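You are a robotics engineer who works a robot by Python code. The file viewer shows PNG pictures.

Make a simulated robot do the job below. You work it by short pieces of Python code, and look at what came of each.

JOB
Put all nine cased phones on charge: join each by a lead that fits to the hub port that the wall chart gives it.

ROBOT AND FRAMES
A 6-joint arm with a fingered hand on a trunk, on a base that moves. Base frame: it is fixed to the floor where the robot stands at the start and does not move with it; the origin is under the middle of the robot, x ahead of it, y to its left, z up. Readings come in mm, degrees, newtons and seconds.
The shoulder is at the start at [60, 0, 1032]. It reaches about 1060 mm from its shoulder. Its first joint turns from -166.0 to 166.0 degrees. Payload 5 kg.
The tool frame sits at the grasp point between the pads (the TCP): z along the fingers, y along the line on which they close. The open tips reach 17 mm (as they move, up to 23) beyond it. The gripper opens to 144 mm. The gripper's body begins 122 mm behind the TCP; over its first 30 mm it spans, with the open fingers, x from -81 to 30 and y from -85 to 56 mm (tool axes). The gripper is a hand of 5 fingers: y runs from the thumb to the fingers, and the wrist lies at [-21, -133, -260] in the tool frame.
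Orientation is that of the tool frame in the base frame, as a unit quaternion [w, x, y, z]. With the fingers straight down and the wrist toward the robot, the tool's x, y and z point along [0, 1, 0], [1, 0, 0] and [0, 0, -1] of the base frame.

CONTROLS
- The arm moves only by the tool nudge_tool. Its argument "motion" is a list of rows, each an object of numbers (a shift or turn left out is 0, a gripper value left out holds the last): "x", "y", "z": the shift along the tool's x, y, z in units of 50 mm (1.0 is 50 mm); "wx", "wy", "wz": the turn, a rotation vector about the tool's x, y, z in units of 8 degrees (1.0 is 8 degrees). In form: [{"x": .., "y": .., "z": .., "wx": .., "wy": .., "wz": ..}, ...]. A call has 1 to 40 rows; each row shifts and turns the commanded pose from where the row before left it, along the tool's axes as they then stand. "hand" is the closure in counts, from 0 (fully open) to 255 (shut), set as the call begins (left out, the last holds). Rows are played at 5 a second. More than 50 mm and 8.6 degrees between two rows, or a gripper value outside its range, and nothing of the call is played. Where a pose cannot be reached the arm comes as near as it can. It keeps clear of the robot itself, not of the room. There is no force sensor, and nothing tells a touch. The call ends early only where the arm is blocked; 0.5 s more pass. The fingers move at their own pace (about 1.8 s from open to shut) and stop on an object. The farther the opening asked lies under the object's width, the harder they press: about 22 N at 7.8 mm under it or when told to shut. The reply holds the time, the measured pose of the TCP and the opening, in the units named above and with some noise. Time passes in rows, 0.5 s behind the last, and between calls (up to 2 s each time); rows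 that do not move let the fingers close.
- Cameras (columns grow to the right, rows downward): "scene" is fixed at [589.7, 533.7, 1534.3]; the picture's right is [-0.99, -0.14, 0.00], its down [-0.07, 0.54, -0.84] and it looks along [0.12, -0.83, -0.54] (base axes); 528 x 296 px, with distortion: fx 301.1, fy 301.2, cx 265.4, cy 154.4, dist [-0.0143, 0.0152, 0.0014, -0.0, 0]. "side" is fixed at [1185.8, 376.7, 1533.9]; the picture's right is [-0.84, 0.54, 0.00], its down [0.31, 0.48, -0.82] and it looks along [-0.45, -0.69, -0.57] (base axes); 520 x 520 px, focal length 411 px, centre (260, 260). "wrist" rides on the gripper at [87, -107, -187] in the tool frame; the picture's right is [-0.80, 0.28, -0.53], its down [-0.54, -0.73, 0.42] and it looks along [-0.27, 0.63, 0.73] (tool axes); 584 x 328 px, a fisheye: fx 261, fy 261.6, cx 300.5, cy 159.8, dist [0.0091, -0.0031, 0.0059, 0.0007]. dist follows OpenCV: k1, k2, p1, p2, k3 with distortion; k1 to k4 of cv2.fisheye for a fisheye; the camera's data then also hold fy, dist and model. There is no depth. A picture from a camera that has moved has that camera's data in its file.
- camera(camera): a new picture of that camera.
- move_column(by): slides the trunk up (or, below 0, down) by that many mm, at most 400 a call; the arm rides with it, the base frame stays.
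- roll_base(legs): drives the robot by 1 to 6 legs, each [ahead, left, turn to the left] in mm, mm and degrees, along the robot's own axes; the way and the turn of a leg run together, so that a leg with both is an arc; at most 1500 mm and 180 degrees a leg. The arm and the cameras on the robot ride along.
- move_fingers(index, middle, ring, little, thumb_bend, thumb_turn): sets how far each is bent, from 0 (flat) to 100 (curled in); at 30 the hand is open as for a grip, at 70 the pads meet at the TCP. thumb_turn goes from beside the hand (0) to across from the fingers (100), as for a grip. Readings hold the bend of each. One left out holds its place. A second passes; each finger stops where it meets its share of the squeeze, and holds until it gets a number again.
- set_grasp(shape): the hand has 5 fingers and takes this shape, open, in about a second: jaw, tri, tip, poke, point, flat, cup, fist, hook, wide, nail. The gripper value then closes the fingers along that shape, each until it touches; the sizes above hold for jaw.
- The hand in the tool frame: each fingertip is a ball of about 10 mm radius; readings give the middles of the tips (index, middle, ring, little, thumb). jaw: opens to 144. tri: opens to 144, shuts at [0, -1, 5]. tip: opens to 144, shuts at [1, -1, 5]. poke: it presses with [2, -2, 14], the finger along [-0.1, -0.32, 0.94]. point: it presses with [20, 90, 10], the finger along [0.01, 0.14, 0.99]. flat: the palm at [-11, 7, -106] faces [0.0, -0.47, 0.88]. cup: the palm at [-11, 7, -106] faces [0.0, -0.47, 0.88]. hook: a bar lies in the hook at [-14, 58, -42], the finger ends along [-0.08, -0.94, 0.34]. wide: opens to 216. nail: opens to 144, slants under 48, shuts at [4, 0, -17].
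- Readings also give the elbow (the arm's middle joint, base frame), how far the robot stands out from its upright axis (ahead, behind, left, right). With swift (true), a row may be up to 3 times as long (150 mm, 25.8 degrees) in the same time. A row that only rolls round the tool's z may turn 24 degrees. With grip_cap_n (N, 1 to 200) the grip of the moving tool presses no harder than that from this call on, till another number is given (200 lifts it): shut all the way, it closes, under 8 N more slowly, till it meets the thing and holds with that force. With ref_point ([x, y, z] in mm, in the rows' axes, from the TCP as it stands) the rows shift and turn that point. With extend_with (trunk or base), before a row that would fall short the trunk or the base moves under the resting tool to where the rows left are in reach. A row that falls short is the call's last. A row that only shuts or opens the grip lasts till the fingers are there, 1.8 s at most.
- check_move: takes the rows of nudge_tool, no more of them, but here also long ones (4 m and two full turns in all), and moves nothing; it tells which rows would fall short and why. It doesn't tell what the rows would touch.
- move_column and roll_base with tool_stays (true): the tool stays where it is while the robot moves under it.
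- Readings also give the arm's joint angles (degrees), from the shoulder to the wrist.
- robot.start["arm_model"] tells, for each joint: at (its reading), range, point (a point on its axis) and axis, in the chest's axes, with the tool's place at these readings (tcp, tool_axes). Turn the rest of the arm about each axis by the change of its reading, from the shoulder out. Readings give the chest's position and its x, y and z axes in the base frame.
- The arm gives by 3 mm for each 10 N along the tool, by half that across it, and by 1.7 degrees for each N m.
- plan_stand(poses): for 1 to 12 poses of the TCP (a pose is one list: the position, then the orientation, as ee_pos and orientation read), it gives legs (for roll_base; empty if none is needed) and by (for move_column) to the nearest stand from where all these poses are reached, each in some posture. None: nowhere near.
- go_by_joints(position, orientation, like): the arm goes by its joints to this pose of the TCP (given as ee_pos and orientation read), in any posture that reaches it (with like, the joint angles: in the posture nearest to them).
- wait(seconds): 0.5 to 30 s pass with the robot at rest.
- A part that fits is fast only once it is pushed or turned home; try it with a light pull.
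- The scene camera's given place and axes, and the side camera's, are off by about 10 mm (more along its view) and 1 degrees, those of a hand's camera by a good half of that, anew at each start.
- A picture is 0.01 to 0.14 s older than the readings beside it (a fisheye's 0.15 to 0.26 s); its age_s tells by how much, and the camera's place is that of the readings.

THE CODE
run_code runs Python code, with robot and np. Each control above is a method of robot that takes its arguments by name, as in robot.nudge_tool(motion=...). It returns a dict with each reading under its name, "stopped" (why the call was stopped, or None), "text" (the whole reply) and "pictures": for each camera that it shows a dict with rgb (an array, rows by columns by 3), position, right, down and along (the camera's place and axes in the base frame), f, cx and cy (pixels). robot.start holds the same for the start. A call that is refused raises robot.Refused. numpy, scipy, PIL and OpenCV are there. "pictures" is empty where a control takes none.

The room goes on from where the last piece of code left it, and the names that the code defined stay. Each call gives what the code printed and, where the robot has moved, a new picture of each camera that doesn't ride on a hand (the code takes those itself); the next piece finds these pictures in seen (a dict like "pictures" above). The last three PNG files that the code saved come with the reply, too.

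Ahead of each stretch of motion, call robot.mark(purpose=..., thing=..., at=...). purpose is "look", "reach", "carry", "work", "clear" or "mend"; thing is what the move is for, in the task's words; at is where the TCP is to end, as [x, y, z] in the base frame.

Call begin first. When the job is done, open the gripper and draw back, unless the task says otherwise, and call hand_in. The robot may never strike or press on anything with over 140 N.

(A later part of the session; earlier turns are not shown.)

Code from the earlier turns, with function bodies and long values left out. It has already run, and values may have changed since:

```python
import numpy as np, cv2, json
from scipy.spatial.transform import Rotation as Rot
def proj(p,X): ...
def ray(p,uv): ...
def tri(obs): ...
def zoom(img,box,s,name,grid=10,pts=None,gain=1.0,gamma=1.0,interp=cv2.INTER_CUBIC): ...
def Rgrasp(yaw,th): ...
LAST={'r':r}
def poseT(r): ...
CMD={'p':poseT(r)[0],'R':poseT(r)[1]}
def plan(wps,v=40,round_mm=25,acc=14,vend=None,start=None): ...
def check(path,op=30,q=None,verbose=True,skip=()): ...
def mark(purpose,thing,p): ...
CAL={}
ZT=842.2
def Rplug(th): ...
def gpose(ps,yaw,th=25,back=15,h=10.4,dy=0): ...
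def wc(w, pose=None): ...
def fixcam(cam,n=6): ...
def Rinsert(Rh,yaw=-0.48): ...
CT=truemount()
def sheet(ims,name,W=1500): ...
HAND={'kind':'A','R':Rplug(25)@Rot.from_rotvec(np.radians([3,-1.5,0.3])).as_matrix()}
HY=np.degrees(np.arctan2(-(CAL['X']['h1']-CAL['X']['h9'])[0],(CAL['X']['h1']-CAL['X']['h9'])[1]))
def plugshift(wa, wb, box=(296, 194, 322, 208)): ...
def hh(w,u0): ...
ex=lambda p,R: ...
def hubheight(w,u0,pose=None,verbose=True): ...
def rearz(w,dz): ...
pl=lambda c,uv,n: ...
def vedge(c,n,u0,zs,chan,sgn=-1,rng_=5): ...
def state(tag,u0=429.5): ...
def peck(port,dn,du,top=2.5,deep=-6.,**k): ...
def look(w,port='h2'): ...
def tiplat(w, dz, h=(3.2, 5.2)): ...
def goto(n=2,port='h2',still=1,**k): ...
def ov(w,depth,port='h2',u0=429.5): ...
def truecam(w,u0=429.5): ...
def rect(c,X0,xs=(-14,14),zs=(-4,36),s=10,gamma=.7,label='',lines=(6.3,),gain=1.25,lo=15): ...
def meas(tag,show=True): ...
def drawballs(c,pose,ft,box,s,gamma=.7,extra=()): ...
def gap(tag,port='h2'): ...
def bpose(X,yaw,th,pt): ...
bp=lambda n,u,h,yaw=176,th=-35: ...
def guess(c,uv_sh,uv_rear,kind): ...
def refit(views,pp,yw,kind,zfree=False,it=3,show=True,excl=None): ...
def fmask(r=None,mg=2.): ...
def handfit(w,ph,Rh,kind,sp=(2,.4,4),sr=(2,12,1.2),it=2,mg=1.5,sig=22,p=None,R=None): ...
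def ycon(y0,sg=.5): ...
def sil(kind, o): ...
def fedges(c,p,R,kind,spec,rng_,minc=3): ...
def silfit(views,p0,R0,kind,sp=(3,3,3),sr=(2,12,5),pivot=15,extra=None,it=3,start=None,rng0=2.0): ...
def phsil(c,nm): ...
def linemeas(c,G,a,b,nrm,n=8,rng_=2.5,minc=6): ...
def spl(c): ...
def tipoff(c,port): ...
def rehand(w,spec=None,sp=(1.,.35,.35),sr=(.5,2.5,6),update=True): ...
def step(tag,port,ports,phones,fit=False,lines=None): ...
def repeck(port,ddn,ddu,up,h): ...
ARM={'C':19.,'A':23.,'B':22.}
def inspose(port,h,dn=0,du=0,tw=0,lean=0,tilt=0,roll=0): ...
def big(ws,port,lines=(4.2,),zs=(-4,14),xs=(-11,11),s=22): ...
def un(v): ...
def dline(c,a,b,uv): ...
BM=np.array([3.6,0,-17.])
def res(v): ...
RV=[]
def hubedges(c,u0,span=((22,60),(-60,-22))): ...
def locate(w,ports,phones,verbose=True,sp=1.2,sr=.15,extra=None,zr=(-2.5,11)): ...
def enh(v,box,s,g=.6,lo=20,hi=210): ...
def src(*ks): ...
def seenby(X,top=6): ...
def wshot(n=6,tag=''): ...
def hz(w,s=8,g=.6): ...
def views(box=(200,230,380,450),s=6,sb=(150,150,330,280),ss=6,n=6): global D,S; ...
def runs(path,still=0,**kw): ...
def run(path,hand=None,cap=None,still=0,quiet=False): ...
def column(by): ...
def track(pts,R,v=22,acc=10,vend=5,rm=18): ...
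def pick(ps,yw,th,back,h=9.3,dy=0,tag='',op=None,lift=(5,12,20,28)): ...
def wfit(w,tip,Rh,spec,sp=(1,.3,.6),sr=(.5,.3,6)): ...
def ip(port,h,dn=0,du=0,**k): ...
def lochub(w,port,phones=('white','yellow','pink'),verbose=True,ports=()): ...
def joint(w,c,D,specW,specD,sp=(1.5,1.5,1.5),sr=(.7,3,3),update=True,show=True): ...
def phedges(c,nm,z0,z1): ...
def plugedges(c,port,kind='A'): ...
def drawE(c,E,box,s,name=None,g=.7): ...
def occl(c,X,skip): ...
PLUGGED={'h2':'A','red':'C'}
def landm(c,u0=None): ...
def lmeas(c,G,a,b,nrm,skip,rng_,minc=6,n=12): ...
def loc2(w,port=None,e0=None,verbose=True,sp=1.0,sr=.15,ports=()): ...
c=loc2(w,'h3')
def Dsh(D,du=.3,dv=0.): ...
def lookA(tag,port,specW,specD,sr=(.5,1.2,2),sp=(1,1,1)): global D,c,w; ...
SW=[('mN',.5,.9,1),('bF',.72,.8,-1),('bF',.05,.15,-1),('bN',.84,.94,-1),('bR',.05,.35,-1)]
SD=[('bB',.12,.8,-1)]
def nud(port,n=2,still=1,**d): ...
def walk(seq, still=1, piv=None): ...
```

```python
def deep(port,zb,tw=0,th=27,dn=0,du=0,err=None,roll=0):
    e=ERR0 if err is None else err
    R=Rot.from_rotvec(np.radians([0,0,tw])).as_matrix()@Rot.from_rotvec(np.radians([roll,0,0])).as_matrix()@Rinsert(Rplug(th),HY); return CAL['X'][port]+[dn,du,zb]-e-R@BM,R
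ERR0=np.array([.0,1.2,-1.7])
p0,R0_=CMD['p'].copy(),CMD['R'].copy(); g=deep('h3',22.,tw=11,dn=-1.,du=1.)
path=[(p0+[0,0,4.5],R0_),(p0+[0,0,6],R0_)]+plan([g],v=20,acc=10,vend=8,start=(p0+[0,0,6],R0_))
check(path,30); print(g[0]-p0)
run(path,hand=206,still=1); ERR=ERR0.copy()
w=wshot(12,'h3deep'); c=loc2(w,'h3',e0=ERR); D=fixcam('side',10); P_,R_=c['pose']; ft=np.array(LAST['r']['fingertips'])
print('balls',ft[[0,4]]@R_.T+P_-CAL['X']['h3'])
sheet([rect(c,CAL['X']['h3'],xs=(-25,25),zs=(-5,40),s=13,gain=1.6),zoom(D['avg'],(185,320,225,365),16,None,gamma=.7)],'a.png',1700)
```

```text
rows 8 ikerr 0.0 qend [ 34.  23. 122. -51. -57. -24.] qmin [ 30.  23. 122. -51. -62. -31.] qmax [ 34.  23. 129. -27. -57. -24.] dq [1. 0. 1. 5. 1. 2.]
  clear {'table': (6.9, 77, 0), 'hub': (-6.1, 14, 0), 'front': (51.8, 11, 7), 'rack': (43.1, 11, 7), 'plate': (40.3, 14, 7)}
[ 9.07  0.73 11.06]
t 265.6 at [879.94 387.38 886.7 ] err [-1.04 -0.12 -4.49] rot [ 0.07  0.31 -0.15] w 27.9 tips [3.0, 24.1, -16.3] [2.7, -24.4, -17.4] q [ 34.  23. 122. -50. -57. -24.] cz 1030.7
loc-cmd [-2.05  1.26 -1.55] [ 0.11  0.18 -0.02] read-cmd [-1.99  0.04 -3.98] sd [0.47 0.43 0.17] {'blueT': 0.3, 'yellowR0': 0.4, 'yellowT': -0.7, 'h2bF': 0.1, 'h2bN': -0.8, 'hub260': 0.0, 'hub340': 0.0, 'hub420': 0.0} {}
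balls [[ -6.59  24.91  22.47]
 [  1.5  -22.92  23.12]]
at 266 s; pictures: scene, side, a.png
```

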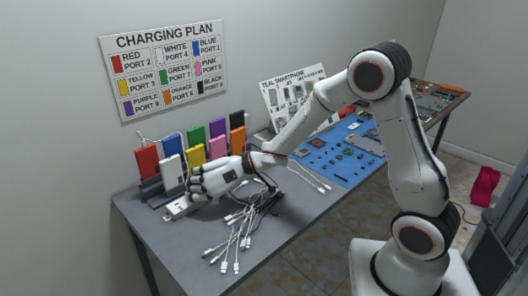

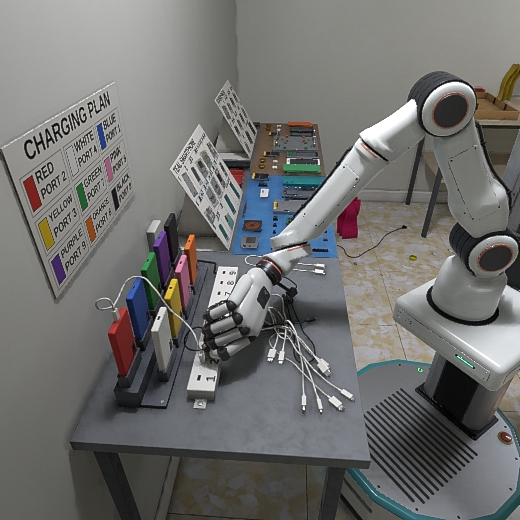

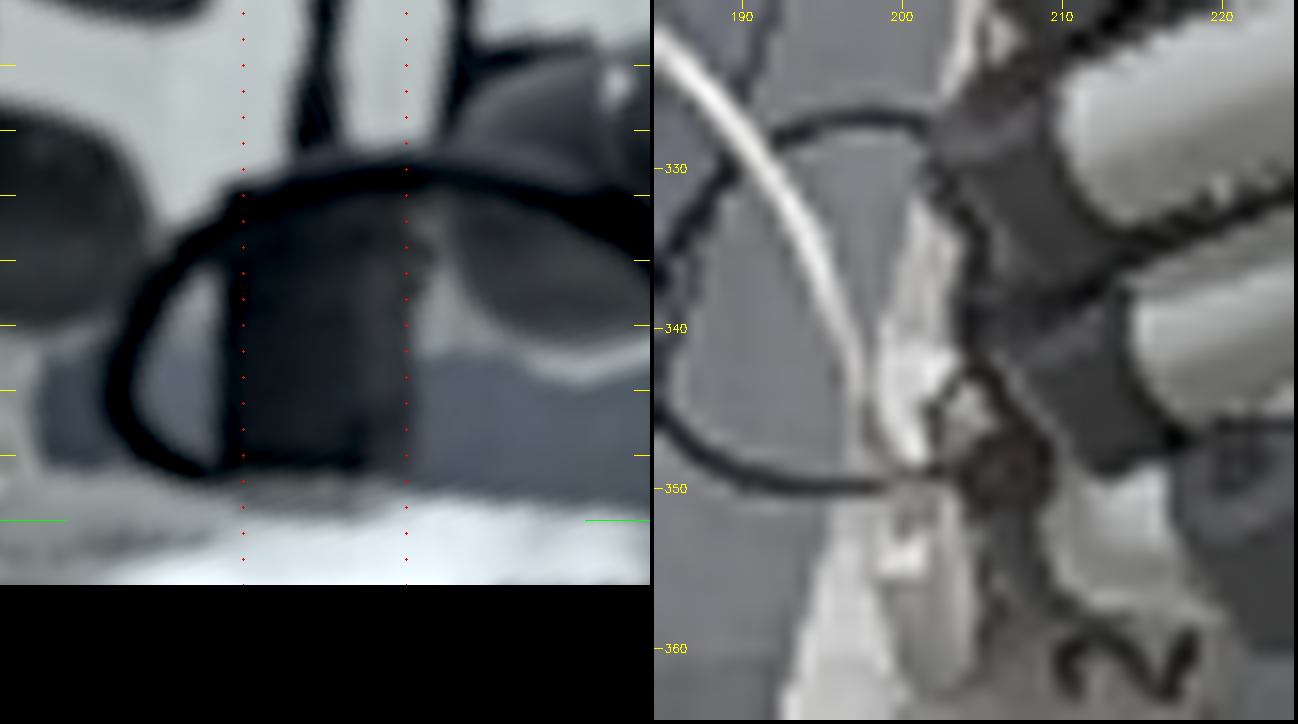

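```python
p0,R0_=CMD['p'].copy(),CMD['R'].copy(); p1=p0+[2.6,-.3,-1.6]
run([(p1,R0_)]*3,hand=255,cap=200,still=1)
HAND['tip']=BM+Rplug(27)[:,0]*ARM['A']; HAND['R']=Rplug(27)
walk([(-1.5,0,.5),(-3,0,1),(-4.5,2,1.5),(-6,3,2),(-7.2,0,2.3),(-8.4,-3,2.6),(-9.2,-2,2.8),(-9.6,0,3)],piv=p1+R0_@BM)
def lookD(tag,port,e0,ports=()):
    global w,c,D
    w=wshot(12,tag); c=loc2(w,port,e0=np.array(e0,float),verbose=False,ports=ports); D=fixcam('side',10); P_,R_=c['pose']; ft=np.array(LAST['r']['fingertips'])
    print(tag,'err',c['err'].round(2),'read',(poseT(LAST['r'])[0]-CMD['p']).round(1),'w',LAST['r']['gripper_width'],ft[0],ft[4],'balls',(ft[[0,4]]@R_.T+P_-CAL['X'][port]).round(1).tolist())
    uv=proj(D,CAL['X'][port]+[0,0,12])[0]; k=HAND['kind']
    RV.append(rect(c,CAL['X'][port],xs=(-20,20),zs=(-5,40),s=12,gain=1.6,label=tag,lines={'C':(4.2,),'A':(6.3,),'B':(2.4,)}[k]))
    sheet(RV[-2:]+[zoom(D['avg'],(uv[0]-20,uv[1]-20,uv[0]+20,uv[1]+14),16,None,gamma=.7)],'a.png',1700)
RV=[rect(c,CAL['X']['h3'],xs=(-20,20),zs=(-5,40),s=12,gain=1.6)]
lookD('h3push','h3',[-1,1,4])
```

```text
t 266.9 at [882.57 389.39 886.  ] err [-1.02  2.18 -3.59] rot [ 0.11  0.22 -0.14] w 12.4 tips [4.8, 14.1, -17.4] [5.0, -16.9, -19.3] q [ 33.  24. 122. -50. -57. -24.] cz 1030.7
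h3push err [-0.8   1.79  4.17] read [-0.3  2.   1.5] w 10.7 [  5.9  13.6 -15.5] [  2.5 -16.2 -18.6] balls [[-1.4, 14.8, 14.7], [2.9, -14.9, 17.5]]
at 269 s; pictures: scene, side, a.png
```

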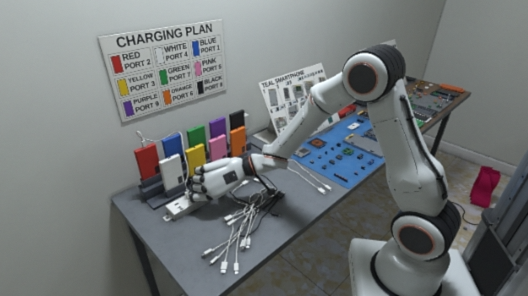

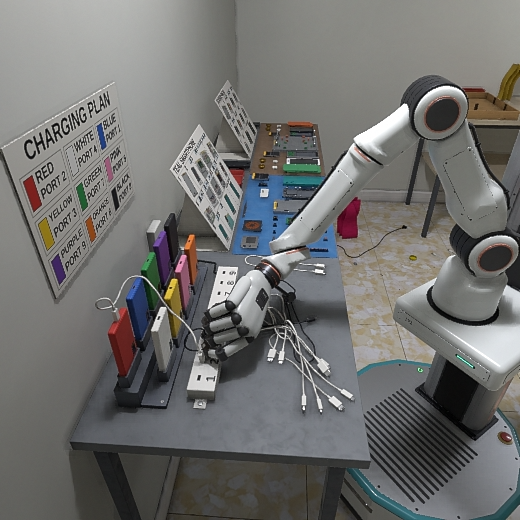

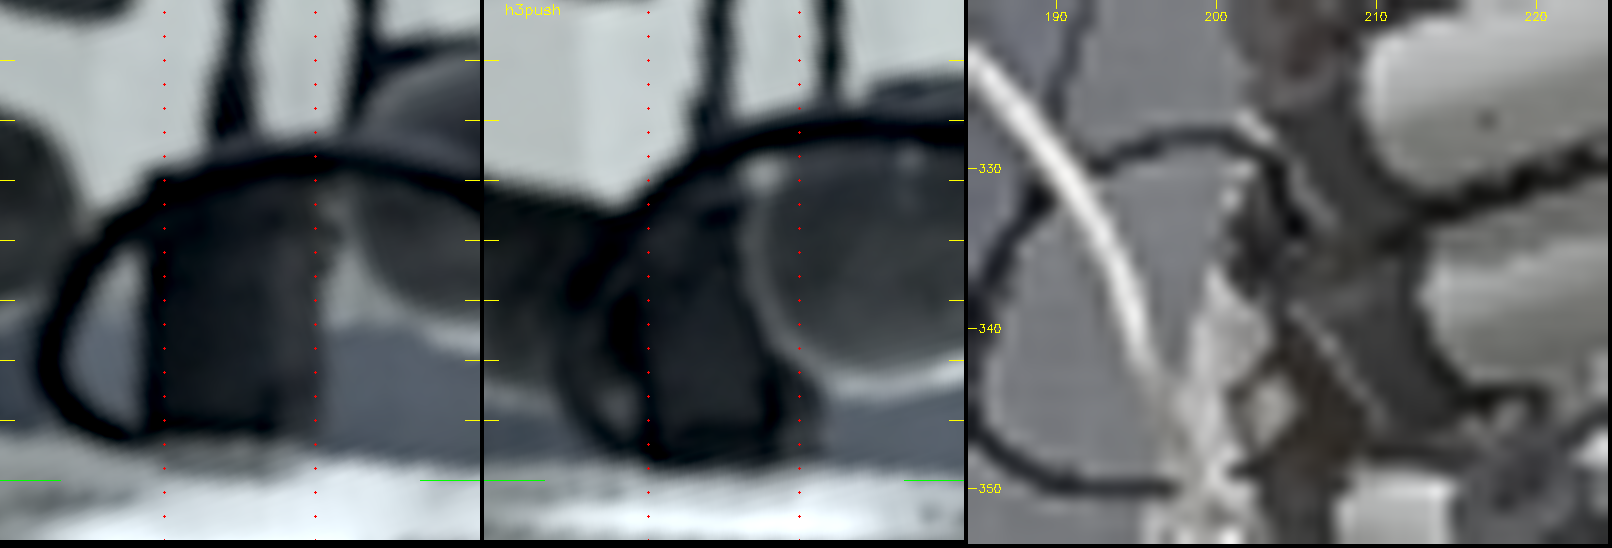

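```python
piv=CMD['p']+CMD['R']@BM
walk([(-.7,3,0),(-1.4,3,.3),(-1.9,-2,.5),(-2.2,0,.5)],piv=piv)
lookD('h3push2','h3',[-1,1.5,5.5])
```

```text
h3push2 err [-0.81  1.03  4.57] read [-0.6  1.6  2. ] w 10.6 [  3.5  13.8 -16.5] [  1.  -15.7 -19.3] balls [[-1.3, 14.1, 15.7], [2.8, -15.3, 17.2]]
at 270 s; pictures: scene, side, a.png
```

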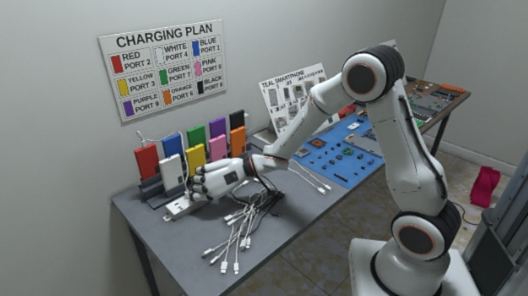

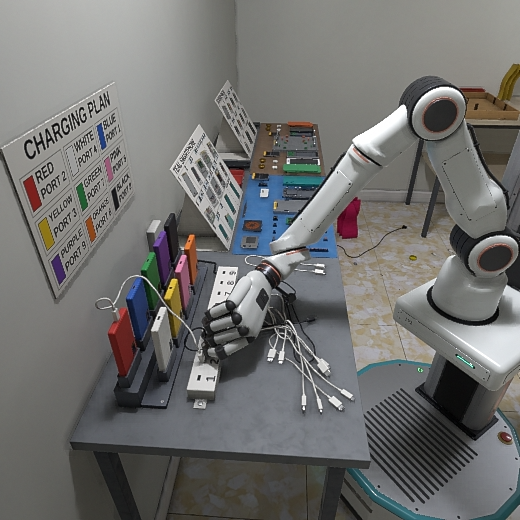

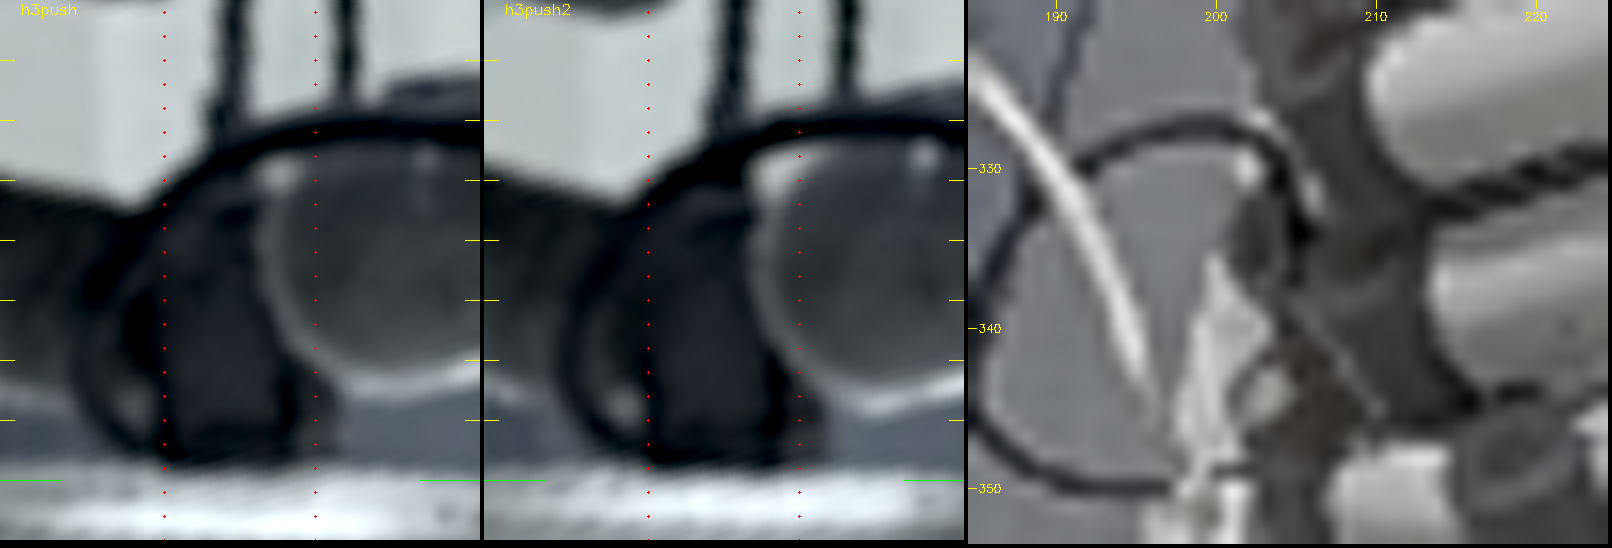

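```python
mark('work','hub plug in port 3: light pull to check',CMD['p']+[0,0,10])
piv=CMD['p']+CMD['R']@BM
walk([(3,0,-1),(6,0,-2),(8.5,0,-3),(9.6,0,-3.3)],piv=piv)
lookD('h3pull','h3',[-1,1.5,-2.5])
```

```text
h3pull err [-0.84  1.83 -3.26] read [-1.7  1.3 -4.3] w 9.8 [  3.5  13.8 -16.5] [  3.3 -17.2 -18.9] balls [[-1.3, 15.0, 16.7], [2.4, -15.9, 17.7]]
at 271 s; pictures: scene, side, a.png
```

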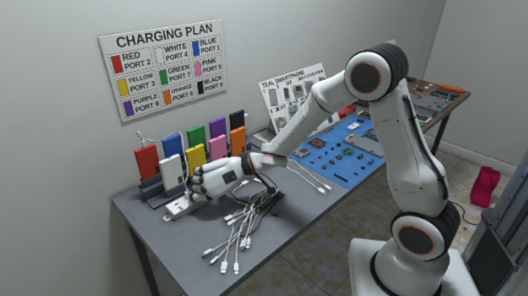

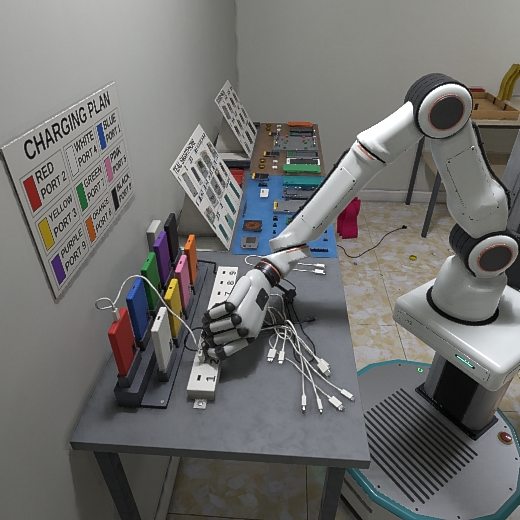

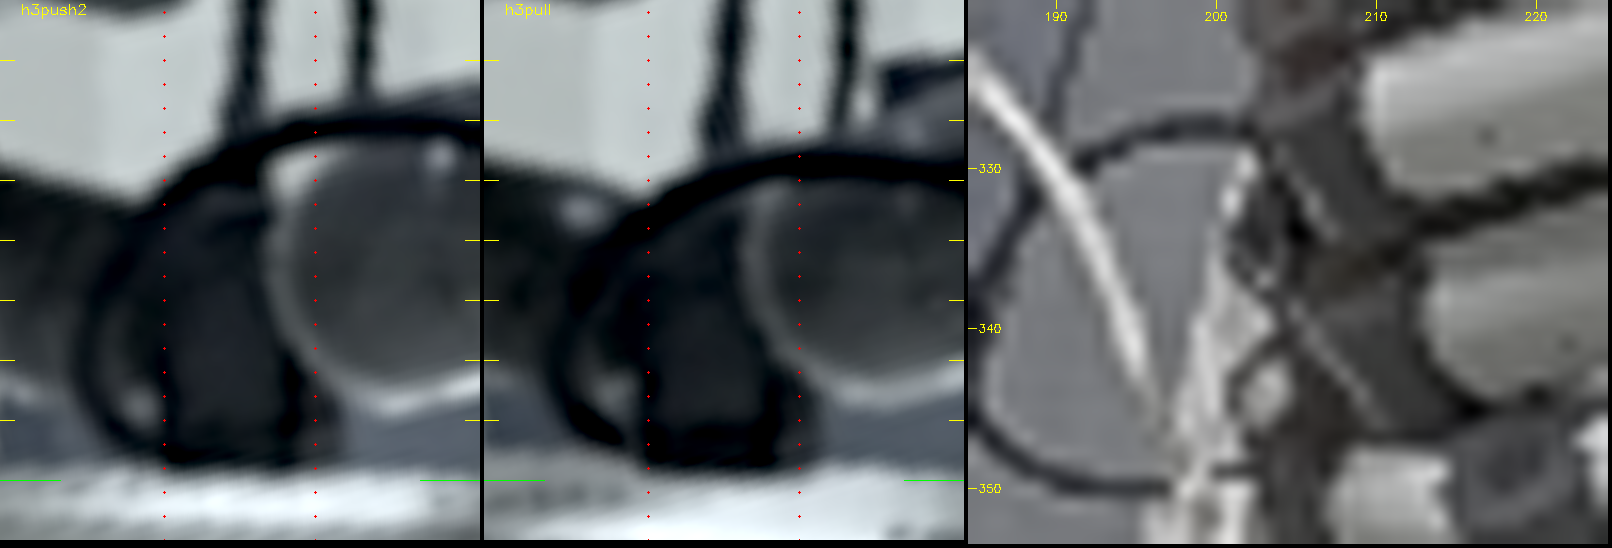

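```python
PLUGGED['h3']='A'
D=fixcam('side',12); S=fixcam('scene',12)
sheet([zoom(D['avg'],(270,290,330,345),15,None,gamma=.6),zoom(S['avg'],(240,185,300,240),15,None,gamma=.6)],'a.png',1850)
```

```text
at 271 s; pictures: a.png
```

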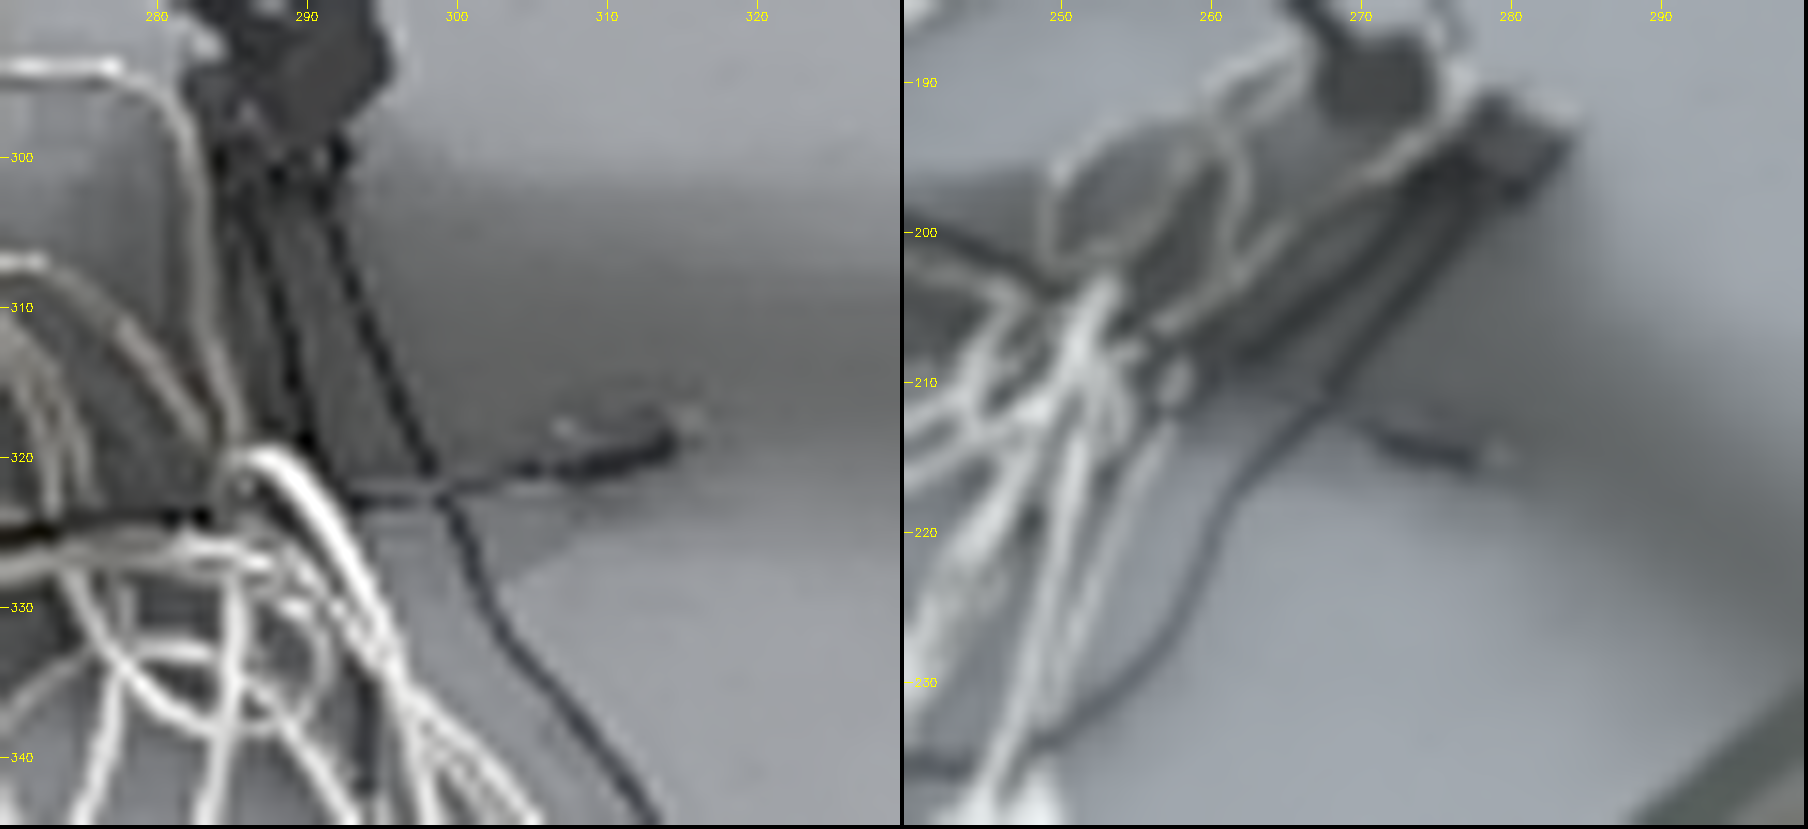

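```python
a,e1=tri([(D,[314.6,318.3]),(S,[277.8,214.7])]); b,e2=tri([(D,[305.5,320.2]),(S,[271.3,212.8])]); print(a,e1,b,e2)
pb,yb=guess(D,[314.6,318.3],[305.5,320.2],'B'); print(pb,yb)
p0,R0_=CMD['p'].copy(),CMD['R'].copy()
g=gpose(pb,yb,16,14.5,27)
st=(p0+[0,0,-1.5],R0_)
path=[st,st]+plan([(p0+[-8,0,22],R0_),(p0+[-70,-20,80],Rgrasp(190,-50)),(g[0]+[30,10,95],Rgrasp(yb,5)),g],v=40,round_mm=18,acc=12,vend=6,start=st)
e,wst,qs=check(path,24)
```

```text
[620.98 260.76 849.8 ] [array([-0.04, -0.13]), array([-0.01,  0.08])] [643.11 267.37 847.71] [array([0.01, 0.07]), array([ 0.04, -0.07])]
[620.42 257.01 845.95] -160.03643548850158
rows 19 ikerr 0.0 qend [  39.   25.  106. -122.  -96.   89.] qmin [  34.    3.  105. -122. -100.  -24.] qmax [ 40.  25. 125. -50. -50.  89.] dq [ 1.  6.  3. 14.  7. 17.]
  clear {'table': (14.6, 0, 18), 'hub': (2.5, 14, 0), 'front': (49.7, 11, 0), 'rack': (40.7, 11, 0), 'plate': (34.7, 14, 0)}
at 271 s; pictures: none, as the robot has not moved
```

```python
g=gpose(pb+[0,1.5,0],yb,12,14.5,27)
path=[st,st]+plan([(p0+[-8,0,22],R0_),(p0+[-70,-20,80],Rgrasp(190,-50)),(g[0]+[30,10,95],Rgrasp(yb,2)),g],v=40,round_mm=18,acc=12,vend=6,start=st)
mark('clear','hub plug in port 3',path[4][0]); run(path[:5],hand=208,quiet=True)
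w=wshot(8,'h3done'); c=loc2(w,'h3',verbose=False); im=rect(c,CAL['X']['h3'],xs=(-20,20),zs=(-5,40),s=12,gain=1.6)
mark('reach','round plug of the black lead',gpose(pb,yb,12,14.5,9)[0])
path=plan([(p0+[-70,-20,80],Rgrasp(190,-50)),(g[0]+[30,10,95],Rgrasp(yb,2)),g],v=40,round_mm=18,acc=16,vend=6)
run(path,hand=214,still=1)
w=wshot(12,'B5hover2'); c=wc(w); pp,yw=refit([c],pb+[0,1.5,0],yb,'B',excl=fmask()); err=c['pose'][0]-CMD['p']; print(err)
sheet([enh(w,(230,130,400,278),7,g=.6),im],'b.png',1750)
```

```text
t 275.9 at [631.91 265.35 850.1 ] err [-1.76  2.03 -1.81] rot [ 0.31  0.39 -0.23] w 22.1 tips [3.2, 22.3, -16.0] [3.0, -23.2, -18.1] q [  40.   22.  109. -122.  -92.   84.] cz 1031.3
fit [623.34 260.   845.95] -135.1 rms 8.0
[-1.59  1.82 -1.43]
at 276 s; pictures: scene, side, a.png, b.png
```

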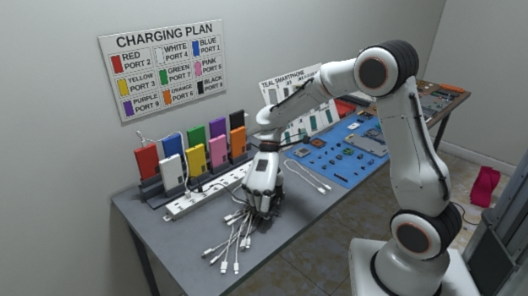

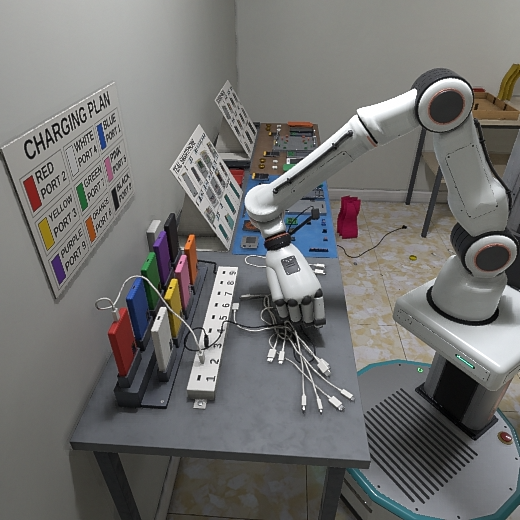

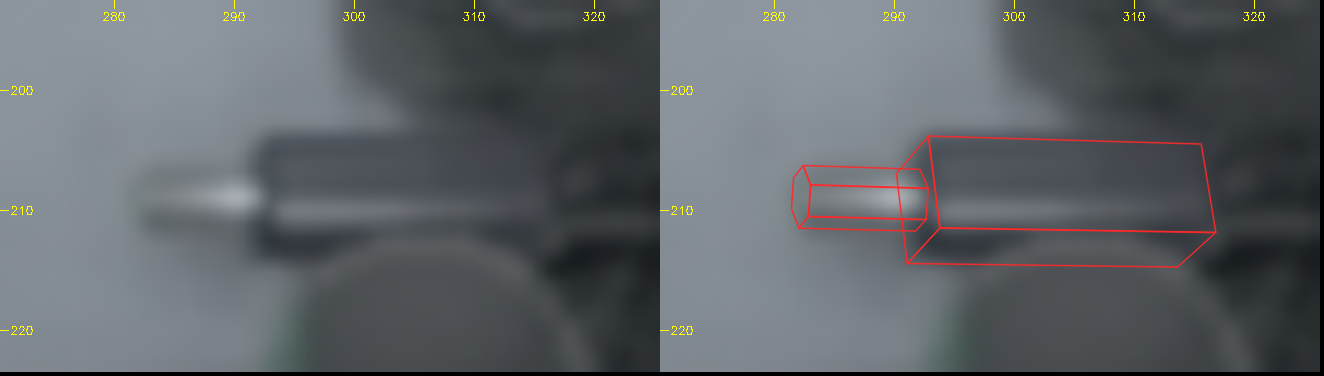

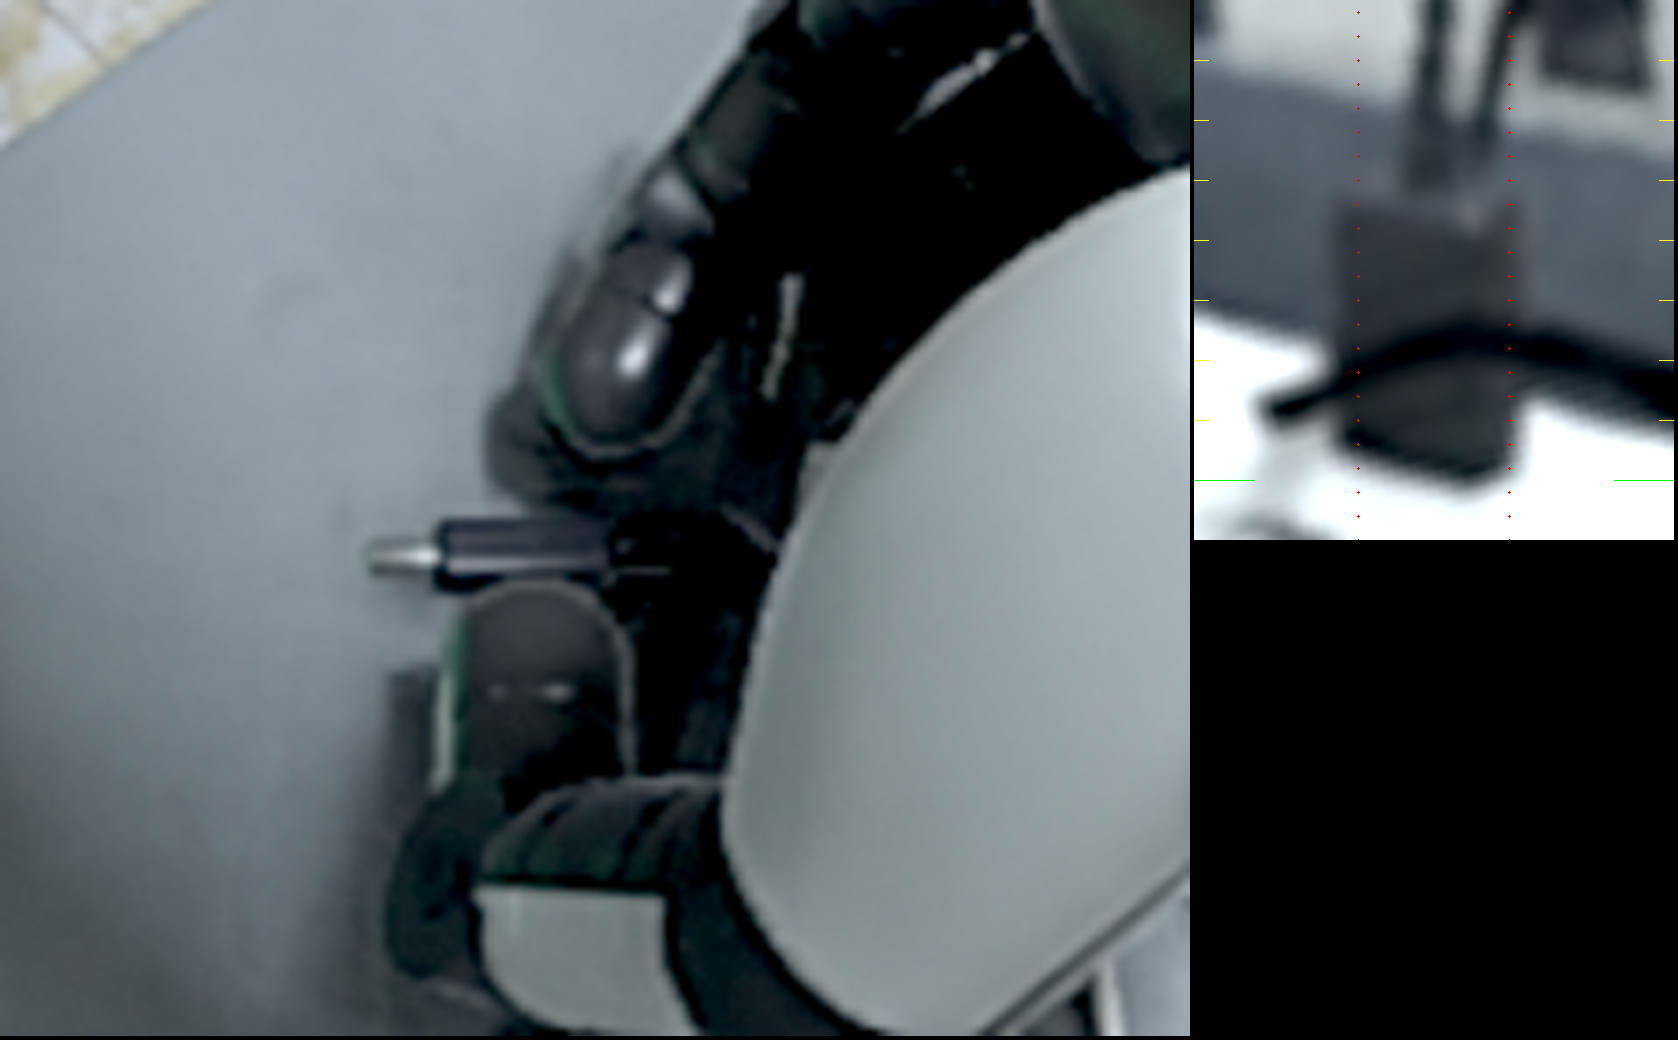

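```python
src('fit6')
Dp,Sp=D,S
for a_,b_,s_,nm in(([314.6,318.3],[292,208.9],[277.8,214.7],'sh'),([305.5,320.2],[316,209],[271.3,212.8],'rear')):
    print(nm,tri([(Dp,a_),(c,b_)]),tri([(Dp,a_),(c,b_),(Sp,s_)])[0])
D2_=fixcam('side',10); S2_=fixcam('scene',10)
sheet([zoom(D2_['avg'],(290,300,335,340),18,None,gamma=.6),zoom(S2_['avg'],(255,195,295,230),20,None,gamma=.6)],'a.png',1850)
```

```text
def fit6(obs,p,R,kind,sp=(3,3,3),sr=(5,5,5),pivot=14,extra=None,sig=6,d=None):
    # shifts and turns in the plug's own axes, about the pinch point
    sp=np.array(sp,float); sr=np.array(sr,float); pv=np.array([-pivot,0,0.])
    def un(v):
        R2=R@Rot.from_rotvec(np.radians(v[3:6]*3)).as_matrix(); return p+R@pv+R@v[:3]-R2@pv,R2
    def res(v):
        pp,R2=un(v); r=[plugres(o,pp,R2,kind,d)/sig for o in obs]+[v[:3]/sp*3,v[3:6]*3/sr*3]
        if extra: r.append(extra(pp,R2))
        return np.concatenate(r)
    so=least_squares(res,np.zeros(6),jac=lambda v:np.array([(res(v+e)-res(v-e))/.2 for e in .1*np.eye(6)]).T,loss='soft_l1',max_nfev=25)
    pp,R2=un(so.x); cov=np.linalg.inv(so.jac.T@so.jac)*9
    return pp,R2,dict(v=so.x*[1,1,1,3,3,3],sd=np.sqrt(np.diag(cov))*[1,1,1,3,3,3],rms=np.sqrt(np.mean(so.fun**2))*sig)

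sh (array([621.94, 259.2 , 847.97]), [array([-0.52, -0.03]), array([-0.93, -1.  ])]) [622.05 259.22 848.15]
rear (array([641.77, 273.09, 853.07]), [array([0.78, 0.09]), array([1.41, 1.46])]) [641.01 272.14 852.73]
at 276 s; pictures: a.png
```

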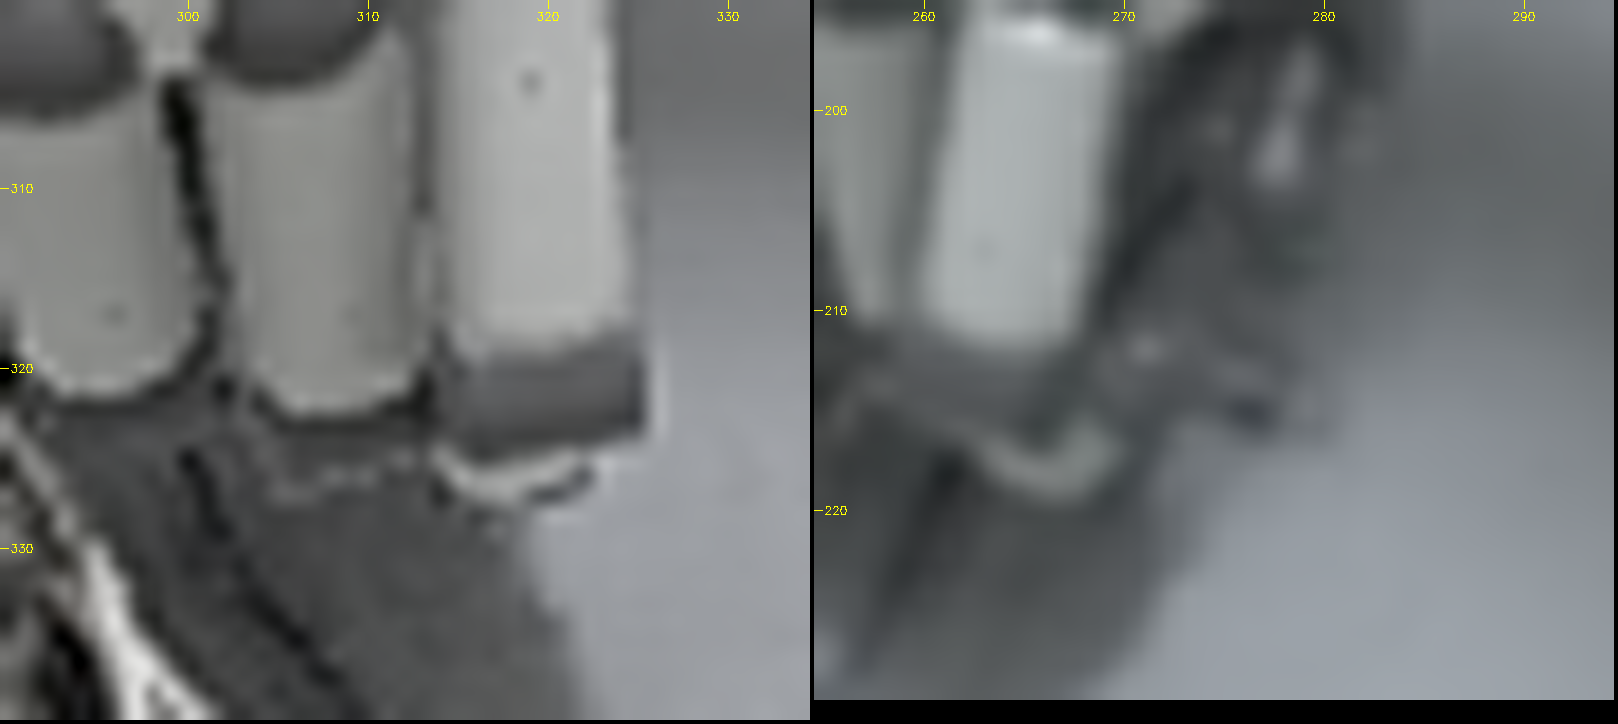

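```python
w1,w2=pick(np.array([622,259.2,ZT])-err*[1,1,0],-146.5,6,14.5,10.3,tag='B5b')
p0,R0_=CMD['p'].copy(),CMD['R'].copy()
sheet([hz(w1),hz(w2)],'a.png',1700)
```

```text
rows 13 ikerr 0.0 qend [  38.   23.  109. -125.  -91.   71.] qmin [  38.   22.  109. -125.  -92.   71.] qmax [  40.   23.  109. -123.  -91.   83.] dq [0. 0. 0. 0. 0. 1.]
  clear {'table': (-2.2, 0, 12)}
t 280.8 at [635.91 267.53 833.6 ] err [-0.94  1.37 -1.66] rot [ 0.05  0.55 -0.18] w 4.5 tips [5.0, 10.1, -15.4] [2.8, -15.4, -17.8] q [  38.   24.  109. -125.  -91.   71.] cz 1031.3
at 281 s; pictures: scene, side, a.png
```

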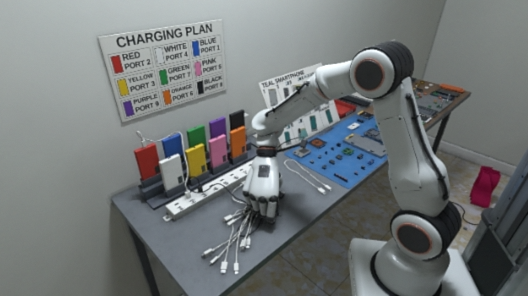

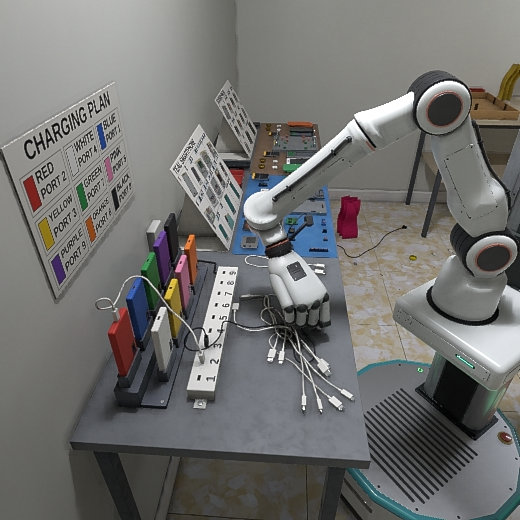

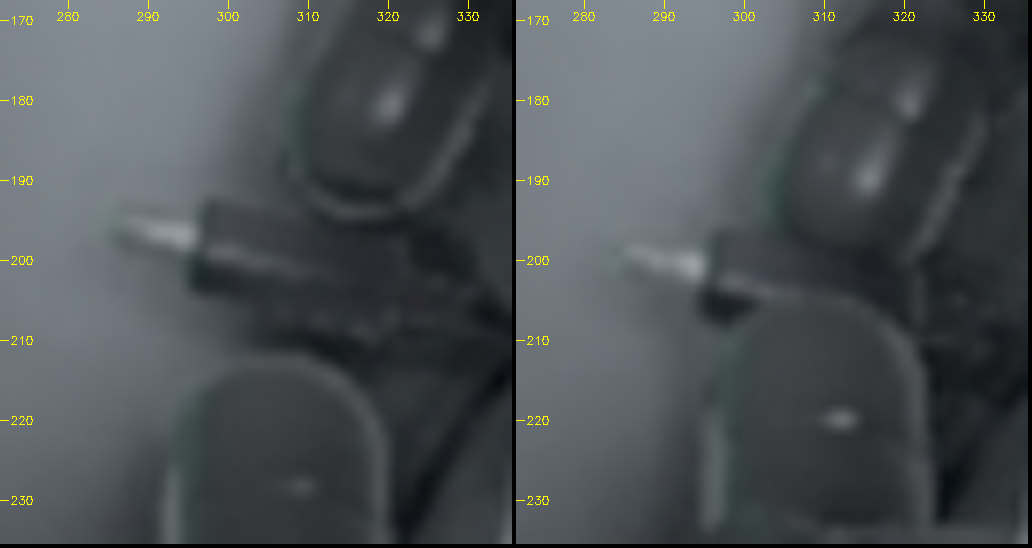

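```python
def tool_ray(uv,y):
    d=ray(CT,uv)[0]; return CT['position']+d*(y-CT['position'][1])/d[1]
tp=tool_ray([284.7,198.5],-2.6); sh=tool_ray([295.3,201.6],-2.6); print(tp,sh)
HAND.update(kind='B',R=Rplug(15),tip=sh+Rplug(15)[:,0]*9.5); print(HAND['tip'])
ERR=np.array([-.5,1,-1.5]); g=ip('yellow',16,tw=30); print(g[0])
p0,R0_=CMD['p'].copy(),CMD['R'].copy()
lift=[(p0+[0,0,z],R0_) for z in (5,12,20)]
path=lift+plan([(p0+[20,5,110],Rgrasp(212,-5)),(np.array([810,310,1075.]),Rgrasp(210,-55)),(g[0]+[-15,-5,35],g[1]),g],v=38,acc=12,vend=5,start=lift[-1])
e,wst,qs=check(path,8); print('cam',g[0]+g[1]@[92,-116,-191])
```

```text
[23.26 -2.6  -4.16] [14.84 -2.6  -9.02]
[24.02 -2.6  -6.56]
[ 951.03  348.62 1033.25]
rows 20 ikerr 0.0 qend [ 45.  28.  96. -67. -85.   1.] qmin [  38.    5.   96. -125.  -98.    1.] qmax [ 49.  28. 109. -67. -85.  73.] dq [1. 5. 4. 6. 2. 8.]
  clear {'table': (2.8, 0, 0), 'front': (21.5, 14, 19), 'back': (29.0, 14, 19)}
cam [827.28 144.83 993.82]
at 281 s; pictures: none, as the robot has not moved
```

```python
mark('carry','round plug of the black lead, to the yellow phone',inspose('yellow',0,tw=30)[0])
run(path[:3],quiet=True); run(path[3:],cap=10,still=2)
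w=wshot(14,'yhover'); D=fixcam('side',14); c=loc2(w,'yellow',e0=ERR)
uv=proj(D,CAL['X']['yellow']+[0,0,25])[0]
sheet([enh(w,(240,150,360,260),8,g=.7),zoom(D['avg'],(uv[0]-22,uv[1]-24,uv[0]+22,uv[1]+24),18,None,gamma=.7)],'a.png',1800)
sheet([enh(D,(90,220,300,400),7,g=.8,lo=10,hi=230)],'b.png',1800)
```

```text
t 286.7 at [ 951.52  349.81 1030.  ] err [ 0.49  1.19 -3.25] rot [ 0.11  0.45 -0.24] w 3.2 tips [5.0, 10.1, -15.4] [3.1, -14.1, -17.6] q [ 45.  28.  97. -67. -84.   0.] cz 1031.3
loc-cmd [-0.15  1.33 -3.  ] [ 0.16  0.35 -0.02] read-cmd [-0.17  1.1  -4.23] sd [0.23 0.16 0.15] {'redL1': 0.0, 'redT': 0.7, 'blueR1': 0.7, 'greenL1': 0.2, 'greenR1': 0.3, 'greenT': 1.1, 'purpleL0': 0.4, 'purpleL1': 0.4, 'whiteL0': -0.2, 'whiteT': -0.4, 'yellowL0': 0.1, 'yellowL1': -1.0, 'yellowR0': -0.1, 'yellowR1': 0.1, 'yellowT': -0.3, 'pinkL0': -0.1, 'pinkL1': -0.3, 'pinkR0': -0.1, 'pinkR1': 0.1, 'pinkT': -0.1, 'orangeL0': -0.1, 'orangeL1': 0.1, 'h2bF': 1.1, 'h3bF': 0.1, 'h3bN': -0.9, 'hub180': 0.1, 'hub260': 0.0, 'hub340': 0.0, 'hub420': 0.1} {}
at 287 s; pictures: scene, side, a.png, b.png
```

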